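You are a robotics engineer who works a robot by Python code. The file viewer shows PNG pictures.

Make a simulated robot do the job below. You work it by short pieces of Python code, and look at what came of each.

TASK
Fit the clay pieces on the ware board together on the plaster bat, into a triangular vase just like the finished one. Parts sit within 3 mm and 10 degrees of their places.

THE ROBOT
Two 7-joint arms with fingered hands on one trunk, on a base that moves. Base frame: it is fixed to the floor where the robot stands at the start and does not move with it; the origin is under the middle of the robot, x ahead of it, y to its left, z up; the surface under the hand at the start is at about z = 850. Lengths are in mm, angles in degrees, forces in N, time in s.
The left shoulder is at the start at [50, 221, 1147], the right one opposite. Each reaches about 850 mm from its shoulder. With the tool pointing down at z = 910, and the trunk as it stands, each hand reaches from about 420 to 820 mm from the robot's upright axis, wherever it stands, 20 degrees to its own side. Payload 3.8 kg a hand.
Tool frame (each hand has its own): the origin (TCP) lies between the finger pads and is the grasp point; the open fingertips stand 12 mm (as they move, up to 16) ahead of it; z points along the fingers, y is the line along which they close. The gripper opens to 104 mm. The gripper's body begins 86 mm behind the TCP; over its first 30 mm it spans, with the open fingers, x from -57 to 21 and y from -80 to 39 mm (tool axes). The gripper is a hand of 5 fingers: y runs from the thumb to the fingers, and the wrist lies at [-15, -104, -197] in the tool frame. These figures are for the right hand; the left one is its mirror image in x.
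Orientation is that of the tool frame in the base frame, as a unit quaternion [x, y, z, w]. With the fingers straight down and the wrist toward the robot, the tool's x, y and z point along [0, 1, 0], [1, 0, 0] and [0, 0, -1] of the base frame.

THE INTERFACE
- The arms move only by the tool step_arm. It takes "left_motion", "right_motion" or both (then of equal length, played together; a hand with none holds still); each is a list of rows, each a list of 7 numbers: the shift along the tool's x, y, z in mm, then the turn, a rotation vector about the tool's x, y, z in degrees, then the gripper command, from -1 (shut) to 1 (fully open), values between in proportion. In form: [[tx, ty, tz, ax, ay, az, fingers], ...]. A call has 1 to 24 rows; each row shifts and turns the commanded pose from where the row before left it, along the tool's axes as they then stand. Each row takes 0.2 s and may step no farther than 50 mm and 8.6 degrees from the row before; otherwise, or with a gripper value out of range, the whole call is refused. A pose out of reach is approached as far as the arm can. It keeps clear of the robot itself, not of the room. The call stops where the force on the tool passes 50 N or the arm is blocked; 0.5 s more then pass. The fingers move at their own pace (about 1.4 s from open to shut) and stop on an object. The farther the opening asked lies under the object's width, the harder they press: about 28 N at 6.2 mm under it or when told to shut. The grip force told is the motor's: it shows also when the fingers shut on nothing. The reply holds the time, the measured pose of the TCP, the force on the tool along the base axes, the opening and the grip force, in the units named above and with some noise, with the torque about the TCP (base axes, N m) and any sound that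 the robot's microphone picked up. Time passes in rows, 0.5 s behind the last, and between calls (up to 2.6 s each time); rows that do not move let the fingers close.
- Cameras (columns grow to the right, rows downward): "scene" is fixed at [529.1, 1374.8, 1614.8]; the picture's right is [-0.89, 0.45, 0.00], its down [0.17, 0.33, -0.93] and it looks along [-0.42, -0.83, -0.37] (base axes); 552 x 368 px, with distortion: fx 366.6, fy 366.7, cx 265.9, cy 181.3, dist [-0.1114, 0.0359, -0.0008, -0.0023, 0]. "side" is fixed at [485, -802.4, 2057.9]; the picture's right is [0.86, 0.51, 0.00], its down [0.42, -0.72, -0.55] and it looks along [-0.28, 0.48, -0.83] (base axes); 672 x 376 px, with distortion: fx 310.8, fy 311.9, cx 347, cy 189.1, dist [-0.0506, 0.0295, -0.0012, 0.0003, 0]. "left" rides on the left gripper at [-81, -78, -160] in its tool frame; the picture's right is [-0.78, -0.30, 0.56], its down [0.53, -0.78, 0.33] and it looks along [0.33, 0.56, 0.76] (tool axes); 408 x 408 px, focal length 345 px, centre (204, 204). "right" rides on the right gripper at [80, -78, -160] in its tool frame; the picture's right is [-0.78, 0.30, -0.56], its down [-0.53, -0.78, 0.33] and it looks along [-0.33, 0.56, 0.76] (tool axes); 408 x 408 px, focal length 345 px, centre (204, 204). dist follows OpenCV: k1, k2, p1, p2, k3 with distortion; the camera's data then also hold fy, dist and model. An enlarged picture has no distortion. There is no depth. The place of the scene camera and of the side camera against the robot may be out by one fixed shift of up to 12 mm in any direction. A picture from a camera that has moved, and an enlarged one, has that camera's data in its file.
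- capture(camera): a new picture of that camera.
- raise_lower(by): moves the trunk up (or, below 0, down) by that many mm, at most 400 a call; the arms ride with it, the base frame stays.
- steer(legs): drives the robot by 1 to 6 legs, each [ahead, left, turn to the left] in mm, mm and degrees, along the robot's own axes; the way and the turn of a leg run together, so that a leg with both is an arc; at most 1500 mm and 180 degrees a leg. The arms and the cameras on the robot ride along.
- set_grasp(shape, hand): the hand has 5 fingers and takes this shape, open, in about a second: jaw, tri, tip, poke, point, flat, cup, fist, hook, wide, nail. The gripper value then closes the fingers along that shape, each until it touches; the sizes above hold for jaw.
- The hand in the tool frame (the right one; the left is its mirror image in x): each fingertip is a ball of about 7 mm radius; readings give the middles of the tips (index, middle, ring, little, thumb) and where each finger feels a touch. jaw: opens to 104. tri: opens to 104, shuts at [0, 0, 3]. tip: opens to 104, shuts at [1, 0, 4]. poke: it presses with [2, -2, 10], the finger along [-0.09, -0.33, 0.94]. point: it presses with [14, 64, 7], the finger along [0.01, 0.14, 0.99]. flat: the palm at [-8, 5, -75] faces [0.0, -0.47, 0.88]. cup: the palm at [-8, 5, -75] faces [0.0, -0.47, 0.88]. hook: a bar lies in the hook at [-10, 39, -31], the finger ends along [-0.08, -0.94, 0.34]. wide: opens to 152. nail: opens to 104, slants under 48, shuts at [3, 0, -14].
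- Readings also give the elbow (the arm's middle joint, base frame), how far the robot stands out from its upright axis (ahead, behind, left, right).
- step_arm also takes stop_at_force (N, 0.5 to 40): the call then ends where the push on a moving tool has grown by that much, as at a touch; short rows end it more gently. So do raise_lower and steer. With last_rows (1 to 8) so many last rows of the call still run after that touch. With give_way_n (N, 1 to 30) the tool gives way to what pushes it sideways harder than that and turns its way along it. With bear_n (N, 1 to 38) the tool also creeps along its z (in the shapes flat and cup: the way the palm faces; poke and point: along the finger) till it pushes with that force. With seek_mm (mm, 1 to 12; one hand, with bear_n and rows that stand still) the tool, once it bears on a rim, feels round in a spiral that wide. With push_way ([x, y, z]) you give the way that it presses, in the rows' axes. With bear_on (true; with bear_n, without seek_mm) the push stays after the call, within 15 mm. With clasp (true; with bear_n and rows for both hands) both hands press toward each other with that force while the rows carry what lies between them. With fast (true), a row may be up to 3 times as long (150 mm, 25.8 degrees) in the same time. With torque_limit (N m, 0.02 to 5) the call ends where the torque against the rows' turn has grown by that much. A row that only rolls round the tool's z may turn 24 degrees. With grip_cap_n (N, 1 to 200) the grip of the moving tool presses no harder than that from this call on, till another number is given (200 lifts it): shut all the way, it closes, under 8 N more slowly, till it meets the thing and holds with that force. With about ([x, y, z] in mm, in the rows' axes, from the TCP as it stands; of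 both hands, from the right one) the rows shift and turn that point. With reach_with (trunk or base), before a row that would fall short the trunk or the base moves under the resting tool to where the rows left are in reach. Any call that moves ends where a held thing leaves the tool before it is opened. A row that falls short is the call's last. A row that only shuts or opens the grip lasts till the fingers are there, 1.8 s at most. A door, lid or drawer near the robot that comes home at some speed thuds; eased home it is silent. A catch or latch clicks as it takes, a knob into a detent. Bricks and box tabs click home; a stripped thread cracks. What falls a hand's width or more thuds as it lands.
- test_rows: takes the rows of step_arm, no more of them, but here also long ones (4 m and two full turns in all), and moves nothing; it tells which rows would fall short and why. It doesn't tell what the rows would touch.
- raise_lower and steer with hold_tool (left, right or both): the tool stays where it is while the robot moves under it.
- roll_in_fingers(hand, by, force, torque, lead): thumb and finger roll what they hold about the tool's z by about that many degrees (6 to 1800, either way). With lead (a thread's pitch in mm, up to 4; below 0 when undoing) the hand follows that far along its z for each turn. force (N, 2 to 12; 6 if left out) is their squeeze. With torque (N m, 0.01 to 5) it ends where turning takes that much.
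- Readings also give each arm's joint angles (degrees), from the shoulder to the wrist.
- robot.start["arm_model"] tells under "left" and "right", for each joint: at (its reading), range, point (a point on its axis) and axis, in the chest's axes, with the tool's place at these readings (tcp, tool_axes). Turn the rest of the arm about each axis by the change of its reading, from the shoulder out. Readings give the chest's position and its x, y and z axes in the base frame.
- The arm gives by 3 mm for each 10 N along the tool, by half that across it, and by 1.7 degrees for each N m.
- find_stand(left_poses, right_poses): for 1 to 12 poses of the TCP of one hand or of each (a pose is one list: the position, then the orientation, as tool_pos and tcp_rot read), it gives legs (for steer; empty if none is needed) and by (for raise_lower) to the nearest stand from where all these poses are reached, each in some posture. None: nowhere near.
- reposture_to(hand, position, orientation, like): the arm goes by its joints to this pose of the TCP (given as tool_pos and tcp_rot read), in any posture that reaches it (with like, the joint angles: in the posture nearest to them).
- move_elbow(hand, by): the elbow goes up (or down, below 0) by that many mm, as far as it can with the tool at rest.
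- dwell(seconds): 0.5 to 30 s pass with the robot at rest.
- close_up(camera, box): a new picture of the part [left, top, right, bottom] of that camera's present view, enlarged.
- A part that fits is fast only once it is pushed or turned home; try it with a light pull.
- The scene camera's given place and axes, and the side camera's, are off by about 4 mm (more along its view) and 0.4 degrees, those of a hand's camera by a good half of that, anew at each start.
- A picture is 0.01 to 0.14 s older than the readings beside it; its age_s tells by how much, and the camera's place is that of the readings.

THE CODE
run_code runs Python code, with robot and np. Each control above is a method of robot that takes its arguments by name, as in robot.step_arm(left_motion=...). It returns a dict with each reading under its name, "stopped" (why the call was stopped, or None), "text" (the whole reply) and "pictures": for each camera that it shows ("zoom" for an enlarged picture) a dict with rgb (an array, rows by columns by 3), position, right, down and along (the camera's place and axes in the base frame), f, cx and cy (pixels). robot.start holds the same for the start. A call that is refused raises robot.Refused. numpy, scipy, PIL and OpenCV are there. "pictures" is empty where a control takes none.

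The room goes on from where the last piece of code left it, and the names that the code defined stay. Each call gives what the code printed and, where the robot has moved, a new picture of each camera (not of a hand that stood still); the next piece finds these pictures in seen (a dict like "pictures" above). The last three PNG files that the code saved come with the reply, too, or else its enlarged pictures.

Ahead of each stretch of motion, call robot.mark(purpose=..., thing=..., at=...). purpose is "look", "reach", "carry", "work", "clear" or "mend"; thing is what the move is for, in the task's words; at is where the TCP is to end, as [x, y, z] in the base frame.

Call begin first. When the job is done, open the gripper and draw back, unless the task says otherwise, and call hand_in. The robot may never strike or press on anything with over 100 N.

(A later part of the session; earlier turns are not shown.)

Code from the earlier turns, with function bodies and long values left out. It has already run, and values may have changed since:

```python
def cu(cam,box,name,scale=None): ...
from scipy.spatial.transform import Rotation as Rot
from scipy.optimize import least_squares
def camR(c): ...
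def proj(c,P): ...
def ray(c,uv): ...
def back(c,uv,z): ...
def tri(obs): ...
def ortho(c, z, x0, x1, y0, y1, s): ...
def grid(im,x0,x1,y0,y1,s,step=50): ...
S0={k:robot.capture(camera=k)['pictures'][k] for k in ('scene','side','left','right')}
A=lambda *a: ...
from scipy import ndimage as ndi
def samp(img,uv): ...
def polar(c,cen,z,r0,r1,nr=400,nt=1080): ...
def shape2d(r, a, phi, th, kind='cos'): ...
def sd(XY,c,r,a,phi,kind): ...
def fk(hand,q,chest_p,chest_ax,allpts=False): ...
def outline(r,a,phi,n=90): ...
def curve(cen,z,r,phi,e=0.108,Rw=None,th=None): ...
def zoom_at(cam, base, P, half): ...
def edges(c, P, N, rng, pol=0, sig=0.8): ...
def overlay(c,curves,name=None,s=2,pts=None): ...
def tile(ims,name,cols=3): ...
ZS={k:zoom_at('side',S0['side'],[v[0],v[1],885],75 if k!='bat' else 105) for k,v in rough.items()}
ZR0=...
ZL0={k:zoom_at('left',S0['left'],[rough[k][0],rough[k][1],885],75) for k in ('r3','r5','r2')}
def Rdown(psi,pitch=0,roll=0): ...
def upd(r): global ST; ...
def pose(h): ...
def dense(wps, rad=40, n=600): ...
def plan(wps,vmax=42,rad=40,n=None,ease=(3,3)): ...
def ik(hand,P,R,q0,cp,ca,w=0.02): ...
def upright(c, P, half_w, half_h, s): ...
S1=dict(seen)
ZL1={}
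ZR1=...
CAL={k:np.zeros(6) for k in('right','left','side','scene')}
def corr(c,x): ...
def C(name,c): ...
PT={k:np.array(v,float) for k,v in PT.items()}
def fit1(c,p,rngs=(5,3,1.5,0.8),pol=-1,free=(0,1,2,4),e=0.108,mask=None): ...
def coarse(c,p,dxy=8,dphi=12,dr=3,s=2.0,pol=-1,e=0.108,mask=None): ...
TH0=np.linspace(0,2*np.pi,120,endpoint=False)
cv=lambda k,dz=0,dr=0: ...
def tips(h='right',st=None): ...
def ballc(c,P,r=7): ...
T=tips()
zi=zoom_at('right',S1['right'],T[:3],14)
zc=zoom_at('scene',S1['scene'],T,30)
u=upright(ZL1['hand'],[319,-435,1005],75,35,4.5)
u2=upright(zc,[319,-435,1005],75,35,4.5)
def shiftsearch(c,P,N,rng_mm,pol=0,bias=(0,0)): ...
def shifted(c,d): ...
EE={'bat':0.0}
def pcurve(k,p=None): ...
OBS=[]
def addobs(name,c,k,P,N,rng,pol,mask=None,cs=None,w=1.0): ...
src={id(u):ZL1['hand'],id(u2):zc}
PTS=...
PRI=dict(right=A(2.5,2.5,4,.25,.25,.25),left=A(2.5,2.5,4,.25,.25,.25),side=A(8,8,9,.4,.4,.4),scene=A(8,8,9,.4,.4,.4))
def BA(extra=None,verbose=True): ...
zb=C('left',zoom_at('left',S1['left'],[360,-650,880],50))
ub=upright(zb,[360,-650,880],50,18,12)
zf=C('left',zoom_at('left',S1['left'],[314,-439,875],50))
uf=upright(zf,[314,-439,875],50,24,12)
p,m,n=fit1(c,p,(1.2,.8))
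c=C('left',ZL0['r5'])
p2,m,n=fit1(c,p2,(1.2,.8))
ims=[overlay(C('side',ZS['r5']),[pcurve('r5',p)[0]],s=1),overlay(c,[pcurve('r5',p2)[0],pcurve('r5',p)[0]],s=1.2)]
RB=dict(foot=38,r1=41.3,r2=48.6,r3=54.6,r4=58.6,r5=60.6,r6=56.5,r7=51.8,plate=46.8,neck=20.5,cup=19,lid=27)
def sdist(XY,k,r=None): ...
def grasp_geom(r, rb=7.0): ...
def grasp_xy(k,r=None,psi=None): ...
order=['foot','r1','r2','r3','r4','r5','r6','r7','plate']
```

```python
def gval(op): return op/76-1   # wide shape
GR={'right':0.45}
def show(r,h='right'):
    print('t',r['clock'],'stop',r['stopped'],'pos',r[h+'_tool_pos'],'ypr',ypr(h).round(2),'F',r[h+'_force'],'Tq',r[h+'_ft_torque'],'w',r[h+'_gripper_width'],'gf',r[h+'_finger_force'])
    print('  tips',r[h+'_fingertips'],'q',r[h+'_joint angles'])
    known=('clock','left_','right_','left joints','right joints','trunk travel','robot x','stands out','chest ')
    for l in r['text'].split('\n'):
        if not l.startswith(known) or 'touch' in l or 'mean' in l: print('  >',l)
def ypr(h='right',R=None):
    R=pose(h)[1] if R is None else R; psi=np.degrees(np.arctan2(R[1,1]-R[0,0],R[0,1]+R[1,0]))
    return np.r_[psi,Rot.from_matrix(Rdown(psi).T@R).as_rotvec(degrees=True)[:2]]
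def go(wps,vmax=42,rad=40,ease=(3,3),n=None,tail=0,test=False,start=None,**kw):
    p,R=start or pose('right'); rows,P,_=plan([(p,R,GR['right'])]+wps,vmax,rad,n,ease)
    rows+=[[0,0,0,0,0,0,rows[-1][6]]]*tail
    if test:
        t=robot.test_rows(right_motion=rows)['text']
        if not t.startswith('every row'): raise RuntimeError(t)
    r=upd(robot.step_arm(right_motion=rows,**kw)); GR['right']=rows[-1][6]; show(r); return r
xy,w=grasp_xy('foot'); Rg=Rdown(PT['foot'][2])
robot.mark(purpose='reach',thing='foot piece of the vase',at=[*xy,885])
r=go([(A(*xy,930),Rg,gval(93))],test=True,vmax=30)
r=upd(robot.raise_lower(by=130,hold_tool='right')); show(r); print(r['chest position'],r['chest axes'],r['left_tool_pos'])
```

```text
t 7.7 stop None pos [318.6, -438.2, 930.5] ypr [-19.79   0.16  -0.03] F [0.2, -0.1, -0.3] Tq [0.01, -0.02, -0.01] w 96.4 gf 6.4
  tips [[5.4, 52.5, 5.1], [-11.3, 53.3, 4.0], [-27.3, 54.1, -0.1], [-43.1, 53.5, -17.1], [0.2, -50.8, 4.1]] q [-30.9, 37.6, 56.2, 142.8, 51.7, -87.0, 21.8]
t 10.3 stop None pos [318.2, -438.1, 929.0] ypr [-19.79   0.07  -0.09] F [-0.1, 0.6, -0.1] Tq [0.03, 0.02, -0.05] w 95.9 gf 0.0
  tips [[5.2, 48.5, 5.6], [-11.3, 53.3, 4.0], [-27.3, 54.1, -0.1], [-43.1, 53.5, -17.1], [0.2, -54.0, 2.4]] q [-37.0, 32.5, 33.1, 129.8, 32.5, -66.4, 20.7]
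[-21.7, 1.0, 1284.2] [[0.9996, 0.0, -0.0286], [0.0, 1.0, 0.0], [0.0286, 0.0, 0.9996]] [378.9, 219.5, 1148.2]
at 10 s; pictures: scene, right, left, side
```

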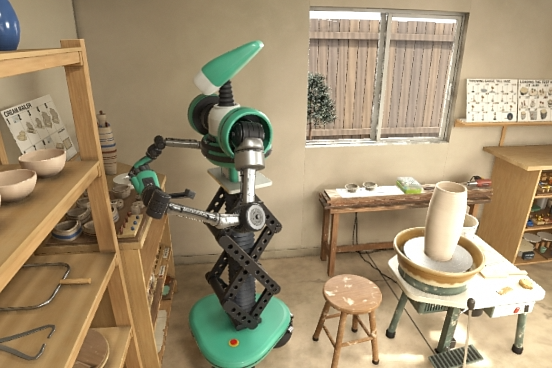

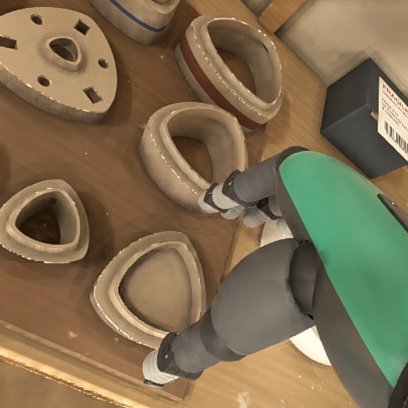

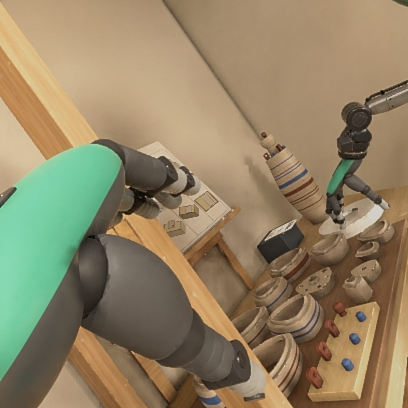

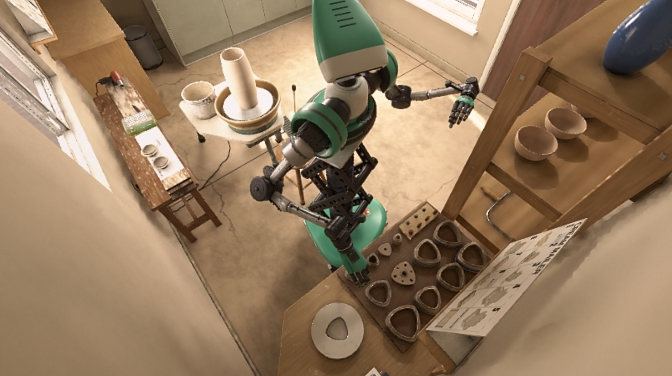

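```python
def handmask(c,P):
    # crude: True where the picture near P is not the grey/green hand
    uv=proj(c,P); out=np.ones(len(P),bool)
    for du,dv in((0,0),(3,0),(-3,0),(0,3),(0,-3)):
        v=samp(c['rgb'],uv+[du,dv]); sat=(v[:,0]-v[:,2])/(v[:,0]+5)
        out&=sat>0.2
    return out
def observe(cam,k,base=None,add=True,search=2.5,free=(0,1,2,4),half=None):
    base=base or seen[cam]; p=PT[k]; P,N=pcurve(k)
    raw=zoom_at(cam,base,P,6 if half is None else half); c=C(cam,raw)
    v=c['position']-P; v/=np.linalg.norm(v,axis=1,keepdims=True); graz=v[:,2].mean()<0.45
    m=handmask(c,P)
    if graz and k not in('bat','lid'): m&=(N*v).sum(1)>-0.3
    pol=0 if graz else -1
    d=shiftsearch(c,P[m],N[m],search,pol); cs=shifted(c,d); sc=np.linalg.norm(P.mean(0)-c['position'])/c['f']
    if not graz:
        q,md,n=fit1(cs,p,(1.0,0.7),free=free,e=EE.get(k,0.108),mask=lambda P,N:m) if k!='bat' else (p,0,0)
        P,N=pcurve(k,q)
    else: q,md,n=p,0,0
    if add: addobs(cam,raw,k,P,N,0.7 if not graz else 0.9,pol,m,cs)
    cen=back(c,proj(cs,A(q[0],q[1],q[3])),p[3])
    print(cam,k,'centre at known z',cen[:2],'shift mm',d*sc,'phi',round(q[2],2),'r',round(q[4],2),round(md,2),n)
    return overlay(cs,[P[m]],s=1.0 if cam in('right','left') else 0.7)
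S2=dict(seen)
ims=[observe('right',k) for k in('foot','r1','cup','plate','r4')]+[observe('left',k) for k in('cup','lid','neck','r6')]
tile([i.resize((272,272)) for i in ims],'z1.png',5)
BA()
```

```text
right foot centre at known z [ 315.2 -439.7] shift mm [ 0.74 -1.24] phi -19.89 r 41.16 0.03 94
right r1 centre at known z [ 429.78 -465.22] shift mm [ 0.77 -1.28] phi -33.85 r 48.38 0.04 85
right cup centre at known z [ 345.67 -360.42] shift mm [ 0.6  -1.21] phi -5.79 r 27.05 0.05 102
right plate centre at known z [ 477.37 -346.17] shift mm [ 0.66 -1.65] phi -14.21 r 46.12 0.09 87
right r4 centre at known z [ 554.89 -511.36] shift mm [ 0.65 -1.29] phi -36.16 r 60.53 0.11 91
left cup centre at known z [ 344.38 -355.28] shift mm [0.79 1.96] phi -5.88 r 27.04 0 0
left lid centre at known z [ 366.24 -286.92] shift mm [1.46 2.18] phi -29.45 r 26.98 0 0
left neck centre at known z [ 389.88 -223.97] shift mm [0.67 2.01] phi -20.9 r 18.95 0 0
left r6 centre at known z [ 517.52 -221.53] shift mm [0.69 1.73] phi -5.79 r 51.77 0 0
right foot 75 0.04 | right r1 118 0.06 | right r2 95 0.66 | right plate 83 0.09 | right foot 120 0.13 | right r1 118 0.42 | right r4 107 0.2 | right plate 74 0.47 | right cup 86 0.06 | side r1 120 0.23 | side r2 115 0.13 | side r3 102 0.12 | side r4 110 0.41 | side r6 109 0.14 | side r7 119 0.18 | side plate 120 0.17 | side neck 120 0.15 | side cup 96 0.22 | side lid 120 0.11 | right bat 53 0.08 | side bat 120 0.09 | left foot 77 0.48 | left cup 75 0.08 | left r1 73 0.15 | left lid 97 0.23 | left neck 76 0.11 | left bat 111 0.16 | scene foot 60 0.39 | scene r1 77 0.38 | scene lid 115 0.23 | scene cup 72 0.2 | scene plate 47 0.81 | scene bat 105 0.23 | scene r1 75 0.48 | scene lid 114 0.35 | scene cup 72 0.13 | scene neck 76 0.41 | scene r2 72 0.29 | right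 foot 97 0.27 | right r1 88 0.13 | right cup 102 0.61 | right plate 100 0.09 | right r4 115 0.13 | left cup 75 0.19 | left lid 114 0.14 | left neck 76 0.21 | left r6 66 0.16 | right [0.9  0.84] right [1.1  0.34] right [0.53 0.09] left [0.3  0.89] left [ 0.38 -0.2 ] scene [0.15 1.11] scene [0.06 1.29] 
right [ 4.02 -3.49 -7.65  0.05 -0.37  0.02] +- [0.32 0.34 0.4  0.07 0.05 0.08]
left [0.6  0.23 8.52 0.03 0.25 0.02] +- [1.25 0.93 0.61 0.07 0.09 0.04]
side [-1.25 -3.98  8.69  0.13  0.18 -0.24] +- [2.28 2.5  1.2  0.12 0.11 0.1 ]
scene [-5.77  1.07  8.07 -0.    0.08  0.16] +- [3.28 1.56 2.31 0.04 0.1  0.07]
bat [ 359.43 -647.3     0.02  886.8    91.36] +- [0.42 0.29 1.   0.32 0.09]
cup [ 344.44 -359.2    -5.68  884.09   26.8 ] +- [0.22 0.28 0.41 0.29 0.05]
foot [ 314.36 -437.56  -19.68  884.12   40.96] +- [0.17 0.3  0.22 0.29 0.04]
lid [ 366.66 -291.67  -29.39  881.5    26.83] +- [0.31 0.33 0.62 0.3  0.07]
neck [ 389.81 -228.13  -21.88  896.4    18.8 ] +- [0.4  0.35 1.02 0.31 0.08]
plate [ 474.29 -345.63  -13.76  882.32   45.78] +- [0.26 0.28 0.23 0.32 0.06]
r1 [ 427.4  -463.01  -33.44  900.44   48.23] +- [0.19 0.24 0.21 0.29 0.05]
r2 [ 637.62 -268.62  -30.4   900.62   54.23] +- [0.39 0.51 0.3  0.32 0.09]
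r3 [ 560.78 -105.1   -14.12  900.51   58.27] +- [0.64 0.54 0.43 0.32 0.13]
r4 [ 550.98 -508.24  -35.84  900.45   59.99] +- [0.3  0.35 0.25 0.31 0.09]
r6 [ 517.26 -225.4    -6.01  900.53   51.43] +- [0.43 0.4  0.44 0.32 0.11]
r7 [ 593.76 -389.45  -30.58  900.51   46.47] +- [0.3  0.45 0.55 0.32 0.12]
at 10 s; pictures: z1.png
```

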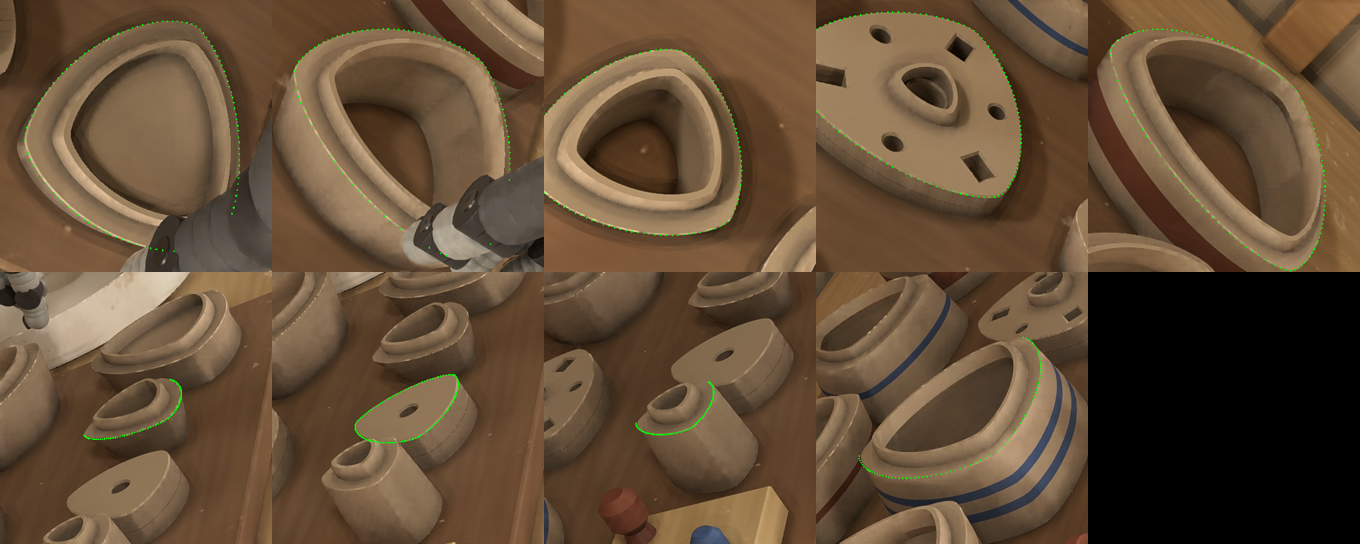

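```python
VD={}
def vkey(name,c): return (name,)+tuple(np.round(c['position'],1)) if name in('right','left') else None
def CV(name,c):
    k=vkey(name,c); return corr(c,CAL[name]+(VD[k] if k in VD else 0))
VSIG=A(.6,.6,.6,.1,.1,.1)
from scipy.sparse import lil_matrix
def BA(verbose=1,nfev=40):
    ks=sorted({o['k'] for o in OBS}); names=list(CAL)
    vs=sorted({vkey(o['name'],o['c']) for o in OBS}-{None})
    for v in vs: VD.setdefault(v,np.zeros(6))
    x0=np.concatenate([CAL[n] for n in names]+[PT[k] for k in ks]+[VD[v] for v in vs]); o1=24+5*len(ks)
    ic={n:np.arange(6*i,6*i+6) for i,n in enumerate(names)}; ip={k:np.arange(24+5*i,29+5*i) for i,k in enumerate(ks)}; iv={v:np.arange(o1+6*i,o1+6*i+6) for i,v in enumerate(vs)}
    blocks=[]
    for o in OBS:
        v=vkey(o['name'],o['c']); s={'right':0.12,'left':0.2,'side':0.25,'scene':0.4}[o['name']]
        def g(a,p,o=o):
            c=corr(o['c'],a); P=pcurve(o['k'],p)[0][o['i']]
            return ((proj(c,P)-o['uv'])*o['n']).sum(1)*np.linalg.norm(P.mean(0)-c['position'])/c['f']
        blocks.append((g,ic[o['name']],iv.get(v),ip[o['k']],s,0.35*o['w'],o['name']+':'+o['k']))
    for n,c,P,uv,s in PTS:
        def g(a,p,c=c,P=P,uv=uv):
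            c=corr(c,a); return (proj(c,P)-uv)*np.linalg.norm(P-c['position'])/c['f']
        own=n=='right'
        blocks.append((g,ic[n],None if own else iv.get(vkey(n,c)),None,s if own else s*1.5,None,n+':tip'))
    x=x0.copy(); N=len(x)
    for it in range(12):
        H=np.zeros((N,N)); b=np.zeros(N); rep=[]
        for g,i1,i2,i3,s,w,nm in blocks:
            a=x[i1]+(x[i2] if i2 is not None else 0); p=x[i3] if i3 is not None else None
            r=g(a,p); Ja=np.stack([(g(a+1e-3*e,p)-r)/1e-3 for e in np.eye(6)],1); J=[Ja]; I=[i1]
            if i2 is not None: J.append(Ja); I.append(i2)
            if i3 is not None: J.append(np.stack([(g(a,p+1e-3*e)-r)/1e-3 for e in np.eye(5)],1)); I.append(i3)
            J=np.hstack(J); I=np.concatenate(I); sr=s*max(1,6-it*1.0)
            W=np.full(len(r),1/s**2) if w is None else w*w/s**2/(1+(r/sr)**2)
            H[np.ix_(I,I)]+=J.T@(J*W[:,None]); b[I]+=J.T@(W*r); rep.append((nm,float(np.median(np.abs(r)))))
        def prior(I,sig,mu=0): H[I,I]+=1/sig**2; b[I]+=(x[I]-mu)/sig**2
        for n in names: prior(ic[n],PRI[n])
        for v in vs: prior(iv[v],VSIG)
        for k in ks:
            if k=='bat': prior(ip[k][2:3],A(1.))
        for (k1,j1,k2,j2,d,sg) in LINK:
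            if k1 in ip and k2 in ip:
                I=np.array([ip[k1][j1],ip[k2][j2]]); J=A(1,-1); H[np.ix_(I,I)]+=np.outer(J,J)/sg**2; b[I]+=J*(x[I[0]]-x[I[1]]-d)/sg**2
        H+=np.eye(N)*1e-4; x-=np.linalg.solve(H,b)
    cov=np.sqrt(np.diag(np.linalg.inv(H)))
    for n in names: CAL[n]=x[ic[n]]
    for k in ks: PT[k]=x[ip[k]]
    for v in vs: VD[v]=x[iv[v]]
    if verbose:
        print('large residuals',[(n,round(m,2)) for n,m in rep if m>0.3])
        for n in names: print(n,CAL[n],'+-',cov[ic[n]])
        if verbose>1:
            for v in vs: print(v[0],np.array(v[1:]),VD[v])
        for k in ks: print(k,PT[k],'+-',cov[ip[k]])
LINK=[(k,3,'r1',3,0,0.1) for k in('r2','r3','r4','r5','r6','r7')]
BA(2)
```

```text
large residuals [('side:r4', 0.3), ('left:foot', 0.49), ('left:lid', 0.33), ('scene:foot', 0.37), ('scene:r1', 0.4), ('scene:r1', 0.45), ('scene:lid', 0.35), ('scene:neck', 0.3), ('left:tip', 0.53), ('scene:tip', 0.65), ('scene:tip', 0.6)]
right [ 3.28 -3.09 -6.37  0.03  0.03 -0.15] +- [0.4  0.4  0.83 0.08 0.08 0.1 ]
left [ 0.66 -0.49  2.91 -0.03  0.12  0.08] +- [1.42 1.09 1.94 0.1  0.11 0.08]
side [ 3.85 -5.28  4.61 -0.02 -0.11 -0.15] +- [2.04 2.28 2.44 0.1  0.1  0.1 ]
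scene [-4.26  2.24  5.83  0.02  0.05  0.15] +- [3.68 1.48 4.12 0.04 0.11 0.07]
left [ 291.   391.9 1056.3] [ 0.01  0.3   0.01 -0.03  0.03  0.03]
left [ 291.7  391.9 1183.3] [ 0.03 -0.33  0.06  0.02 -0.01 -0.02]
right [ 258.8 -412.2 1317.1] [-0.29  0.15 -0.3  -0.02 -0.1  -0.01]
right [ 272.  -333.9 1088. ] [-0.05  0.51  0.08 -0.01  0.01 -0.  ]
right [ 285.1 -327.3 1147.8] [-0.02 -0.55  0.04  0.    0.03 -0.01]
bat [ 360.07 -650.77    0.05  885.02   91.84] +- [0.56 0.81 1.   0.58 0.21]
cup [ 344.82 -361.65   -5.86  882.29   26.84] +- [0.4  0.65 0.24 0.57 0.06]
foot [ 314.7  -440.09  -19.78  882.37   41.01] +- [0.38 0.65 0.16 0.57 0.09]
lid [ 366.91 -294.09  -29.48  879.57   26.94] +- [0.46 0.7  0.54 0.58 0.08]
neck [ 390.24 -230.35  -22.21  894.4    18.85] +- [0.53 0.77 0.85 0.57 0.08]
plate [ 475.05 -347.9   -13.71  879.57   45.92] +- [0.5  0.67 0.17 0.59 0.1 ]
r1 [ 427.99 -465.53  -33.41  898.68   48.36] +- [0.43 0.64 0.16 0.56 0.11]
r2 [ 638.52 -270.78  -29.85  898.7    54.31] +- [0.79 0.87 0.21 0.57 0.13]
r3 [ 561.41 -107.35  -14.12  898.68   58.33] +- [0.84 1.04 0.37 0.57 0.16]
r4 [ 552.43 -511.52  -35.85  898.64   60.46] +- [0.63 0.73 0.19 0.56 0.14]
r6 [ 518.05 -227.62   -5.81  898.7    51.42] +- [0.65 0.82 0.34 0.56 0.14]
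r7 [ 595.03 -391.86  -30.36  898.68   46.54] +- [0.68 0.76 0.44 0.57 0.13]
at 10 s; pictures: none, as the robot has not moved
```

```python
def grip(op,cap,g=None,n=2,**kw):
    g=gval(op) if g is None else g
    r=upd(robot.step_arm(right_motion=[[0,0,0,0,0,0,g]]*n,grip_cap_n=cap,**kw)); GR['right']=g; show(r); return r
PT['foot'][:2]=[315.0,-439.9]
xy,w=grasp_xy('foot'); Rg=Rdown(PT['foot'][2]); print(xy,w)
robot.mark(purpose='reach',thing='foot piece of the vase',at=[*xy,885])
r=go([(A(*xy,885),Rg,GR['right'])],vmax=16,ease=(2,3))
r=grip(w-9,12)
```

```text
[ 319.01 -438.69] 79.89806058603187
t 11.8 stop None pos [319.2, -439.2, 886.2] ypr [-19.79   0.07  -0.09] F [-1.1, 0.4, -0.5] Tq [-0.01, 0.01, 0.0] w 95.4 gf 0.0
  tips [[6.1, 49.7, 5.5], [-11.3, 53.3, 4.0], [-27.3, 54.1, -0.1], [-43.1, 53.5, -17.1], [0.2, -54.0, 2.4]] q [-36.3, 30.6, 28.3, 124.4, 28.7, -60.1, 19.6]
  > right_touch: [-, [-10.6, 69.3, -12.2], -, -, -]
t 13.0 stop None pos [319.3, -439.1, 886.5] ypr [-19.79   0.07  -0.09] F [0.4, -0.7, 0.4] Tq [-0.02, -0.05, 0.02] w 80.6 gf 11.4
  tips [[6.4, 46.6, 6.2], [-11.1, 47.5, 3.8], [-26.9, 44.6, -0.1], [-43.9, 44.7, -13.1], [1.3, -42.0, 4.0]] q [-36.3, 30.6, 28.4, 124.5, 28.7, -60.1, 19.6]
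  > left_mean force: [-0.14, -0.08, 0.25]
  > right_mean force: [0.07, 0.21, -0.19]
  > right_touch: [[4.1, 41.9, 4.8], [-10.0, 42.5, 5.0], -, -, [1.0, -37.5, 4.5]]
at 13 s; pictures: scene, right, side
```

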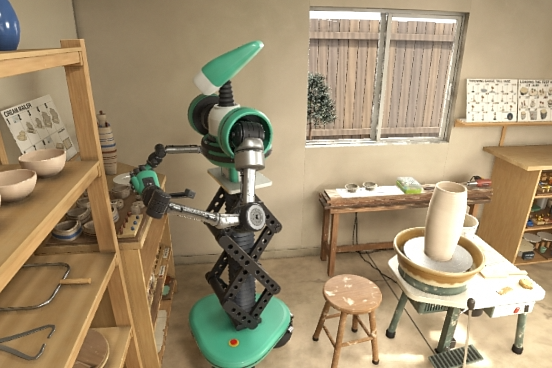

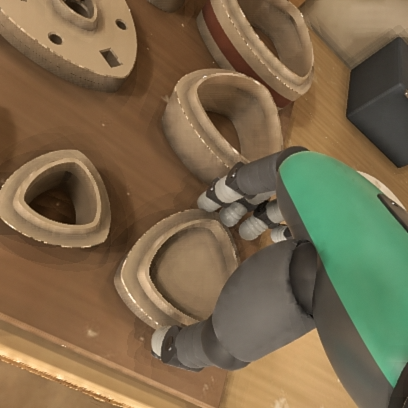

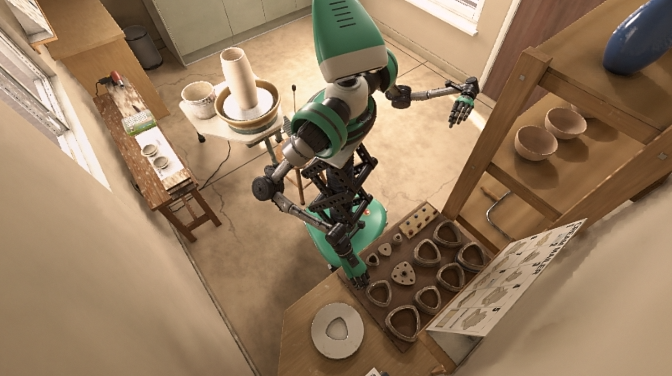

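```python
BL=robot.capture(camera='left')['pictures']['left']
def lview(P,hw,hh,s,curves=(),cam='left',base=None):
    base=base or (BL if cam=='left' else S0[cam])
    z=CV(cam,zoom_at(cam,base,P,max(hw,hh)*1.05)); u=upright(z,P,hw,hh,s)
    return overlay(u,curves,s=1)
lview([316,-440,885],60,32,9).save('z1.png')
z=zoom_at('right',seen['right'],pcurve('foot')[0],10); overlay(CV('right',z),[pcurve('foot')[0]],'z2.png',1.6)
```

```text
at 13 s; pictures: z1.png, z2.png
```

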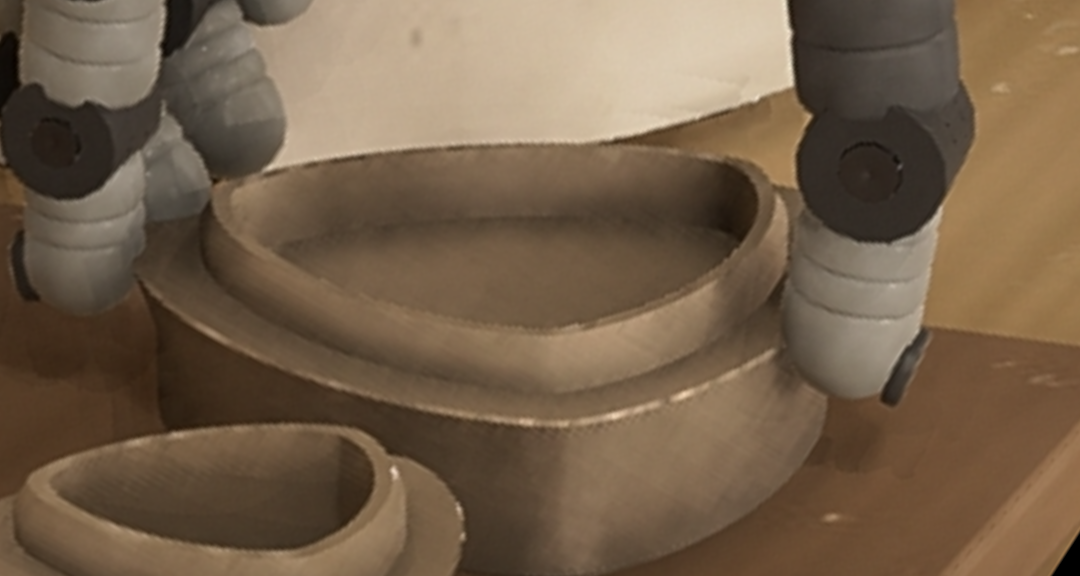

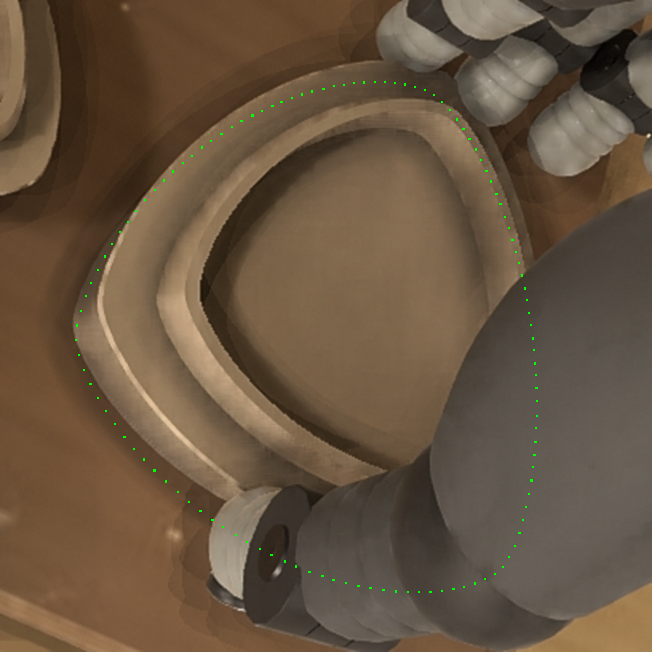

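```python
robot.mark(purpose='mend',thing='foot piece of the vase (grip lower)',at=[319.3,-439.1,883.5])
r=upd(robot.step_arm(right_motion=[[0,0,0,0,0,0,gval(86)],[0,0,3,0,0,0,gval(86)],[0,0,0,0,0,0,gval(86)],[0,0,0,0,0,0,gval(71)],[0,0,0,0,0,0,gval(71)]],grip_cap_n=12)); GR['right']=gval(71); show(r)
```

```text
t 15.8 stop None pos [320.6, -436.9, 884.4] ypr [-19.79   0.07  -0.09] F [0.4, -1.1, -0.7] Tq [-0.01, 0.01, -0.02] w 72.9 gf 10.6
  tips [[6.4, 45.9, 4.7], [-12.0, 46.1, 3.5], [-27.5, 42.5, 0.0], [-42.9, 44.1, -13.0], [0.1, -41.0, 3.2]] q [-36.1, 30.5, 27.8, 124.1, 28.3, -59.8, 19.7]
  > left_mean force: [-0.01, -0.29, 0.07]
  > right_mean force: [0.2, 0.02, -0.04]
  > right_touch: [[4.3, 42.1, -0.8], [-9.8, 42.2, 2.2], -, -, [-0.5, -35.8, 0.2]]
at 16 s; pictures: scene, right, side
```

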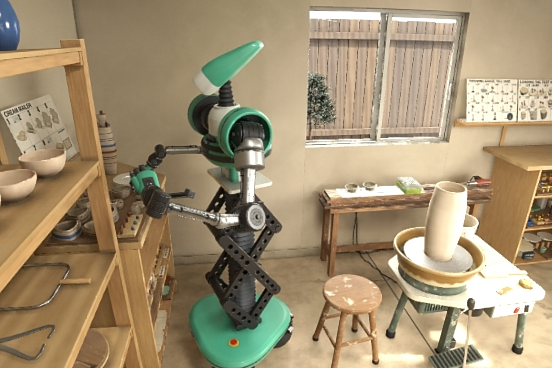

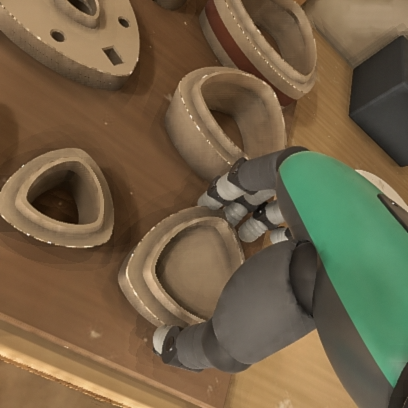

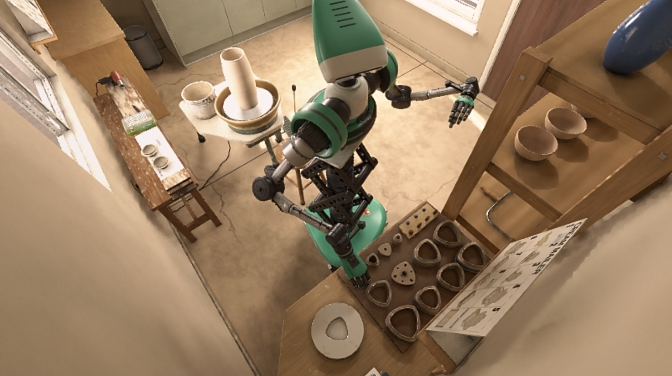

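```python
def campose_tool(c):
    p,R=pose('right'); return (c['position']-p)@R
c=CV('right',zoom_at('right',seen['right'],pcurve('foot')[0],12))
hm=lambda P,N: handmask(c,P)
p=coarse(c,PT['foot'],dxy=8,dphi=5,dr=0,mask=lambda P,N:(N@Rdown(-20)[:,0])>-0.3); p,m,n=fit1(c,p,(1.0,0.6),free=(0,1,2,3),mask=hm); print(p,m,n)
pt,Rt=pose('right'); off=(A(p[0],p[1],p[3])-pt)@Rt; dphi=p[2]-ypr()[0]; print('in hand',off,dphi)
BATC=A(360.3,-651.0); BATPHI=-12.3
Rp=Rdown(BATPHI-dphi); tgt=A(*BATC,885+12+19.7)-Rp@off; print(tgt)
robot.mark(purpose='carry',thing='foot piece to the plaster bat',at=[tgt[0],tgt[1],897])
g=GR['right']
r=go([(pt+A(-3,1,55),Rt,g),(tgt+A(0,0,22),Rp,g),(tgt,Rp,g)],vmax=32,rad=(30,30),tail=2,test=True)
```

```text
[ 319.12 -441.36  -13.9   882.95   41.01] 0.0879722366280008 45
in hand [-4.69  0.12  1.46] 5.886593627968425
[ 361.65 -646.51  918.16]
t 19.0 stop None pos [361.1, -647.7, 916.2] ypr [-18.23  -0.27   0.37] F [0.0, 1.2, -1.6] Tq [0.0, -0.02, -0.01] w 74.5 gf 12.6
  tips [[6.0, 46.3, 5.2], [-10.6, 45.9, 4.1], [-27.5, 41.0, -0.6], [-41.5, 42.3, -11.9], [0.1, -41.0, 3.2]] q [-21.2, 50.9, 36.1, 83.6, 60.7, -55.8, -10.8]
  > left_mean force: [-0.07, -0.11, -0.13]
  > right_mean force: [-0.07, -0.47, -1.75]
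  > right_touch: [[5.2, 42.9, -1.3], [-8.7, 42.1, 2.2], -, -, [-0.7, -36.3, -0.1]]
at 19 s; pictures: scene, right, side, 111_zoom.png
```

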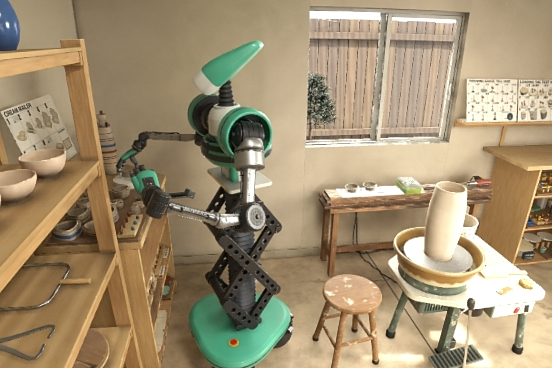

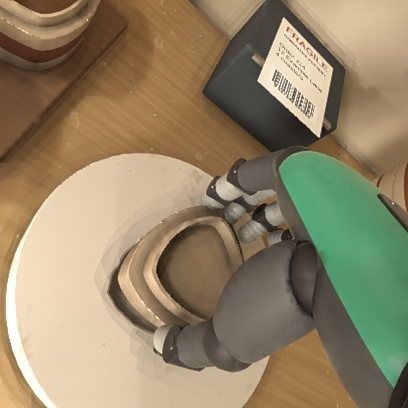

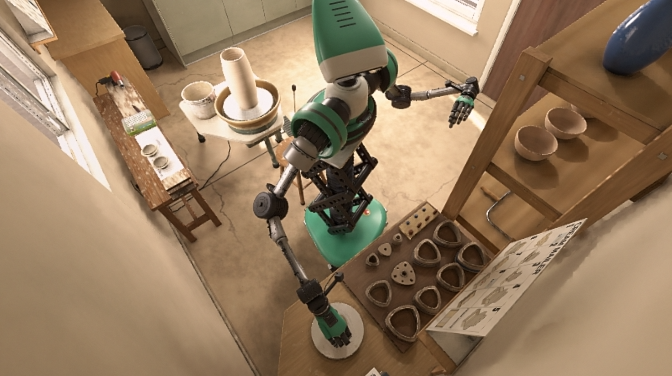

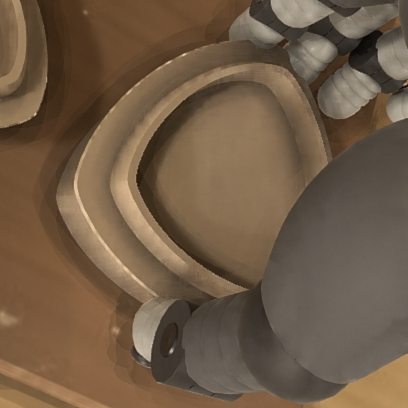

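```python
def rot_part(phi,tx=0,ty=0): return Rot.from_rotvec(np.radians([tx,ty,0])).as_matrix()@Rot.from_euler('z',phi,degrees=True).as_matrix()
def mcurve(q,r,dz,e=0.108):
    # q: x,y,z,phi,tx,ty (top seat centre)
    P,N=curve((0,0),dz,r,0,e); R=rot_part(*q[3:6]); return P@R.T+q[:3],N@R.T
res={}
for k,zc_ in (('foot',ZR1['foot']),('r1',ZR1['r1']),('cup',ZR1['cup']),('r1',ZR0['r1']),('r4',ZR1['r4'])):
    c=CV('right',zc_); p0={'foot':A(314.7,-440.1,-19.8,882.4,41)}.get(k,PT[k]); p0=fit1(c,p0,(1,.6),free=(0,1,2,4))[0]
    x=A(p0[4]-11.3,6,0.108); q=A(p0[0],p0[1],p0[3],p0[2],0,0)
    for rng in (1.5,1,0.6,0.5):
        P,N=mcurve(q,*x); uv,n,w=edges(c,P,N,rng,1); ok=w>0.03; sc=np.linalg.norm(P.mean(0)-c['position'])/c['f']
        s=least_squares(lambda x:((proj(c,mcurve(q,*x)[0])-uv)*n).sum(1)[ok]*sc,x,loss='cauchy',f_scale=0.12); x=s.x
    print(k,p0,'lip inner',p0[4]-x[0],x[1],x[2],np.median(np.abs(s.fun)),(np.abs(s.fun)<.3).sum())
zh=zoom_at('right',seen['right'],mcurve(A(360,-651,915,-12,0,0),41,0)[0],16); ch=CV('right',zh)
pt,Rt=pose('right'); q=np.r_[pt+Rt@off,ypr()[0]+dphi,0,0]
tile([overlay(ch,[mcurve(q,41,0)[0],curve(BATC,885,40.3,BATPHI)[0]],s=1.7),lview([360,-651,900],58,40,5.8,[mcurve(q,41,0)[0],curve(BATC,885,40.3,BATPHI)[0]])],'z1.png')
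```

```text
foot [ 314.69 -440.08  -19.8   882.4    41.01] lip inner 11.43143590232313 6.649608049775785 0.11018764944194928 0.03257108711843647 98
r1 [ 427.96 -465.51  -33.43  898.68   48.38] lip inner 11.312044198823862 6.580264779624493 0.110323356871089 0.01595423983482043 102
cup [ 344.82 -361.69   -5.84  882.29   26.81] lip inner 10.188561686069022 6.672827159722672 0.11041227716694421 0.017962625673968634 101
r1 [ 427.98 -465.51  -33.35  898.68   48.34] lip inner 11.337265887324392 6.715024446861396 0.1104260489627223 0.02601139859094143 94
r4 [ 552.43 -511.5   -35.91  898.64   60.43] lip inner 12.03941332851609 6.606836994916885 0.1104313287571464 0.029587371601656583 101
at 19 s; pictures: z1.png
```

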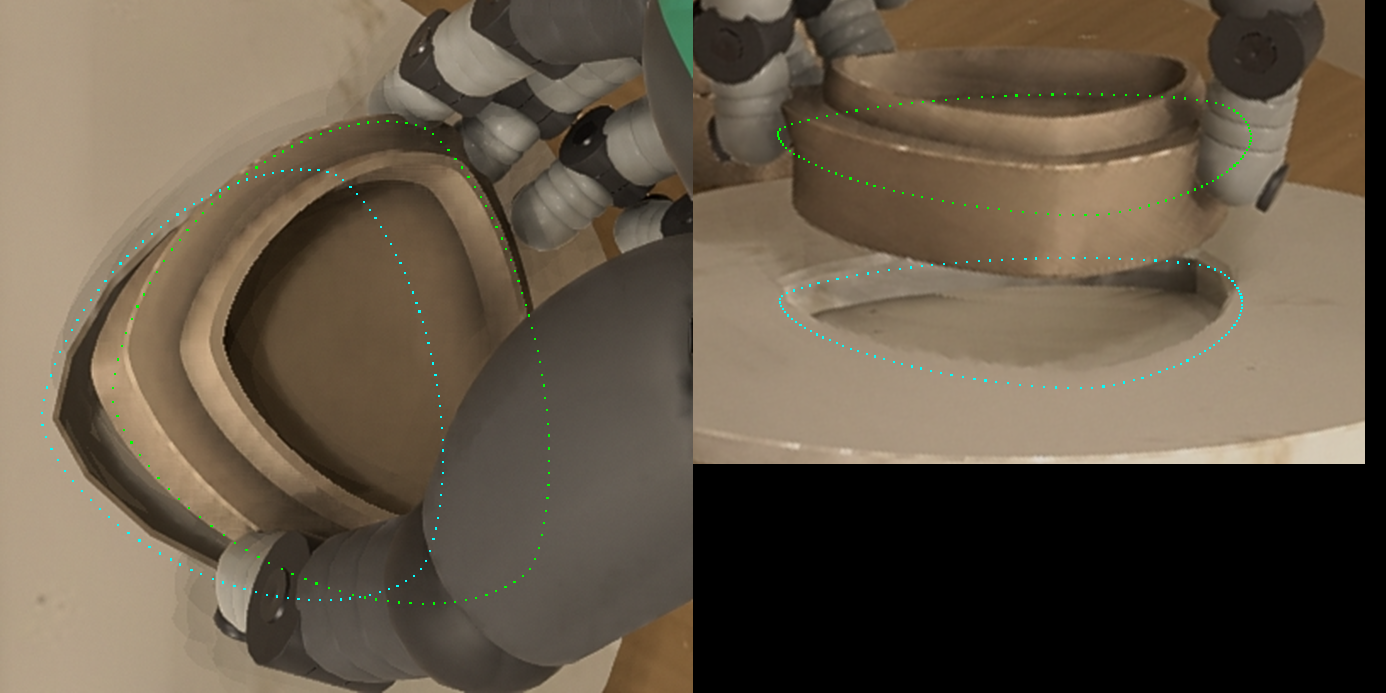

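```python
E=0.1104
LIP=dict(foot=11.43,r1=11.33,cup=10.19,r4=12.04); LH=6.65
def lipof(k): return LIP.get(k,11.33+(PT[k][4]-48.4)*0.059)
def ring_curves(k,q): 
    r=PT[k][4]; return [mcurve(q,r,0,E)]+([mcurve(q,r-lipof(k),LH,E)] if k not in('lid','plate') else [])
def fitpose(views,curvefn,q,free=(0,1,2,3,4,5),rngs=(3,2,1.2,0.8,0.6),prior=None,verbose=True):
    # views: list of (cam, [(curve index, polarity, maskfn)], sigma)
    q=np.array(q,float); q0=q.copy(); free=list(free)
    for rng in rngs:
        cv=curvefn(q); ob=[]
        for c,spec,sg in views:
            for ci,pol,mk in spec:
                P,N=cv[ci]; uv,n,w=edges(c,P,N,rng,pol); ok=w>0.025
                if mk is not None: ok&=mk(c,P,N)
                ob.append((c,ci,ok,uv,n,np.linalg.norm(P.mean(0)-c['position'])/c['f'],sg))
        def parts(x):
            qq=q.copy(); qq[free]=x; cv=curvefn(qq)
            return [((proj(c,cv[ci][0])-uv)*n).sum(1)[ok]*sc for c,ci,ok,uv,n,sc,sg in ob]
        def f(x):
            out=[]
            for r,o in zip(parts(x),ob):
                s=max(o[6],rng/5); out.append(np.sign(r)*np.sqrt(np.log1p((r/s)**2))*0.4)
            if prior is not None: out.append((x-q0[free])/np.array(prior)[free])
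            return np.concatenate(out)
        s=least_squares(f,q[free]); q[free]=s.x
    if verbose: print('fit',q,'+-',np.sqrt(np.diag(np.linalg.pinv(s.jac.T@s.jac))),[(len(r),int((np.abs(r)<.3).sum())) for r in parts(s.x)])
    return q
hm=lambda c,P,N: handmask(c,P)
near=lambda c,P,N: ((N*((c['position']-P)/np.linalg.norm(c['position']-P,axis=1,keepdims=True))).sum(1)>-0.1)&handmask(c,P)
def search6(c,curvefn,q,pols,steps=(3,3,3,5,5,5),n=4000,seed=0):
    # random search on oriented edge strength
    g=np.log(c['rgb']@np.array([0.15,0.3,0.55])+12); rng=np.random.default_rng(seed); best=np.array(q,float)
    sat=(c['rgb'][...,0].astype(float)-c['rgb'][...,2])/(c['rgb'][...,0]+5.); okm=ndi.binary_erosion(sat>0.2,iterations=2)
    for sg,scale,m in ((3,1,n//2),(1.6,0.35,n//4),(1.0,0.12,n//4)):
        gu=ndi.gaussian_filter(g,sg,order=(0,1))*sg*okm; gv=ndi.gaussian_filter(g,sg,order=(1,0))*sg*okm
        def score(qq):
            t=0
            for (P,N),pol in zip(curvefn(qq),pols):
                uv=proj(c,P); tt=np.roll(uv,-1,0)-np.roll(uv,1,0); tt/=np.linalg.norm(tt,axis=1,keepdims=True)+1e-9
                nn=np.stack([-tt[:,1],tt[:,0]],1); nn*=np.sign(((uv-uv.mean(0))*nn).sum(1))[:,None]
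                I=[uv[:,1]-.5,uv[:,0]-.5]; v=ndi.map_coordinates(gu,I,order=1)*nn[:,0]+ndi.map_coordinates(gv,I,order=1)*nn[:,1]
                t+=np.tanh((np.abs(v) if pol==0 else v*pol)/0.06).sum()
            return t
        bs=score(best); base=best.copy()
        for i in range(m):
            qq=(base if i<m//2 else best)+rng.normal(size=len(best))*np.array(steps)*scale*(0.7 if i<m//2 else 0.3); s=score(qq)
            if s>bs: bs,best=s,qq
    return best
fn=lambda q: ring_curves('foot',q)
q1=search6(ch,fn,q,(-1,1)); print(q1)
qf=fitpose([(ch,[(0,-1,hm),(1,1,hm)],0.12)],fn,q1,rngs=(1.2,.8,.6))
zl=CV('left',zoom_at('left',BL,[360,-651,900],62))
zb=CV('right',zoom_at('right',seen['right'],curve(BATC,885,92,0,0)[0],4))
bfn=lambda q:[(curve(q[:2],q[2],q[4],0,0,th=TH0)),mcurve(np.r_[q[:4],0,0],40.3,0,E)]
qb=fitpose([(zb,[(0,-1,hm)],0.12)],bfn,A(360.3,-651,886,-12.3,91.84),free=(0,1,2))
tile([overlay(ch,[x[0] for x in fn(qf)]+[bfn(qb)[1][0]],s=1.7),overlay(upright(zl,[360,-651,900],58,40,5.8),[x[0] for x in fn(qf)]+[x[0] for x in bfn(qb)],s=1)],'z1.png')
```

```text
[ 362.35 -655.45  908.64  -19.23   -1.67    3.37]
fit [ 360.1  -651.92  915.52  -23.41    1.33    5.91] +- [0.39 0.5  1.04 0.37 0.45 0.56] [(44, 26), (69, 49)]
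fit [ 361.21 -652.32  884.94  -12.3    91.84] +- [0.15 0.14 0.16] [(43, 43)]
at 19 s; pictures: z1.png
```

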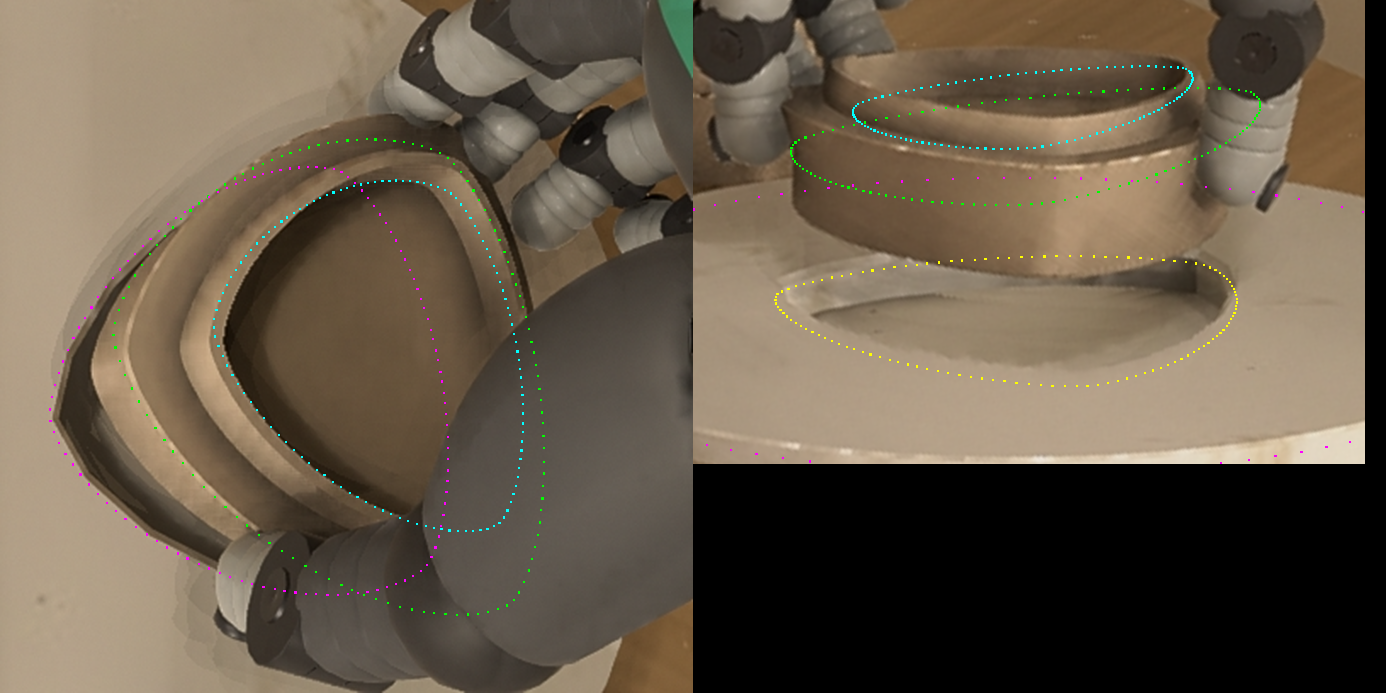

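```python
overlay(ch,[],'z1.png',2.5)
```

```text
at 19 s; pictures: z1.png
```

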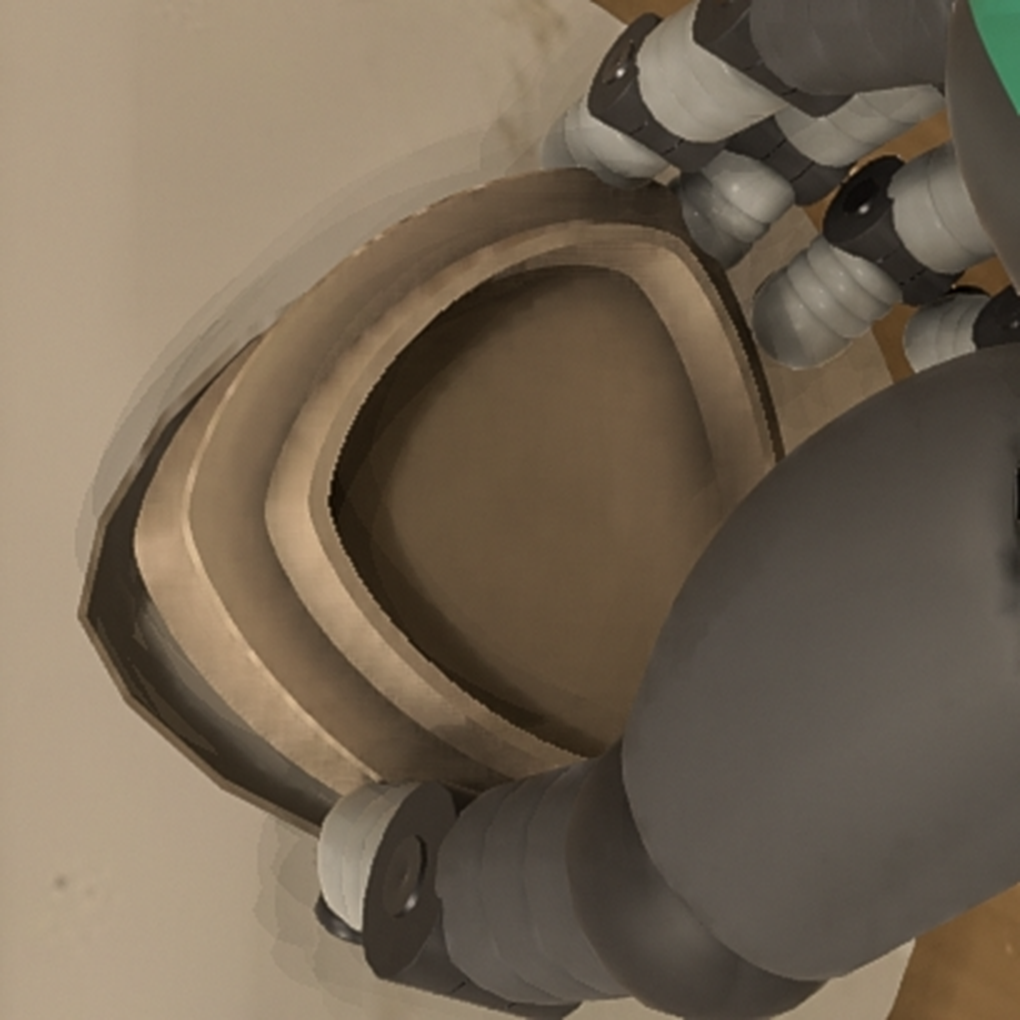

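```python
def seg_dist(uv,Q):
    a=Q; b=np.roll(Q,-1,0); d=b-a; t=np.clip(((uv[:,None]-a)*d).sum(2)/((d*d).sum(1)+1e-9),0,1)
    v=uv[:,None]-(a+t[...,None]*d); D=np.linalg.norm(v,axis=2); i=D.argmin(1); k=np.arange(len(uv))
    return D[k,i]*np.sign(v[k,i,0]*d[i,1]-v[k,i,1]*d[i,0])
def seedfit(c,fn,q,pts,free=(0,1,2,3,4,5)):
    q=np.array(q,float); free=list(free)
    def f(x):
        qq=q.copy(); qq[free]=x; cv=fn(qq); return np.concatenate([seg_dist(p,proj(c,cv[i][0])) for i,p in pts])
    s=least_squares(f,q[free],loss='soft_l1'); q[free]=s.x; print('seed',q,'rms px',s.fun.std().round(2)); return q
outer=A([186,520],[197,565],[240,640],[310,722],[378,780],[195,465],[225,395],[275,322],[350,255],[450,198],[520,174],[585,168],[740,305],[765,380],[782,450])/2.5
inner=A([329,500],[340,545],[385,615],[450,680],[530,735],[585,757],[345,435],[390,362],[450,303],[520,265])/2.5
q1=seedfit(ch,fn,q,[(0,outer),(1,inner)])
qf=fitpose([(ch,[(0,0,hm),(1,1,hm)],0.12)],fn,q1,rngs=(.6,.5))
tile([overlay(ch,[x[0] for x in fn(qf)]+[bfn(qb)[1][0]],s=1.7),overlay(upright(zl,[360,-651,900],58,40,5.8),[x[0] for x in fn(qf)]+[x[0] for x in bfn(qb)],s=1)],'z1.png')
```

```text
seed [ 362.21 -653.02  915.13  -19.05    3.12   -3.04] rms px 0.62
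fit [ 361.35 -652.05  917.36  -18.35    3.17   -1.38] +- [0.27 0.31 0.65 0.3  0.25 0.51] [(63, 43), (62, 61)]
at 19 s; pictures: z1.png
```

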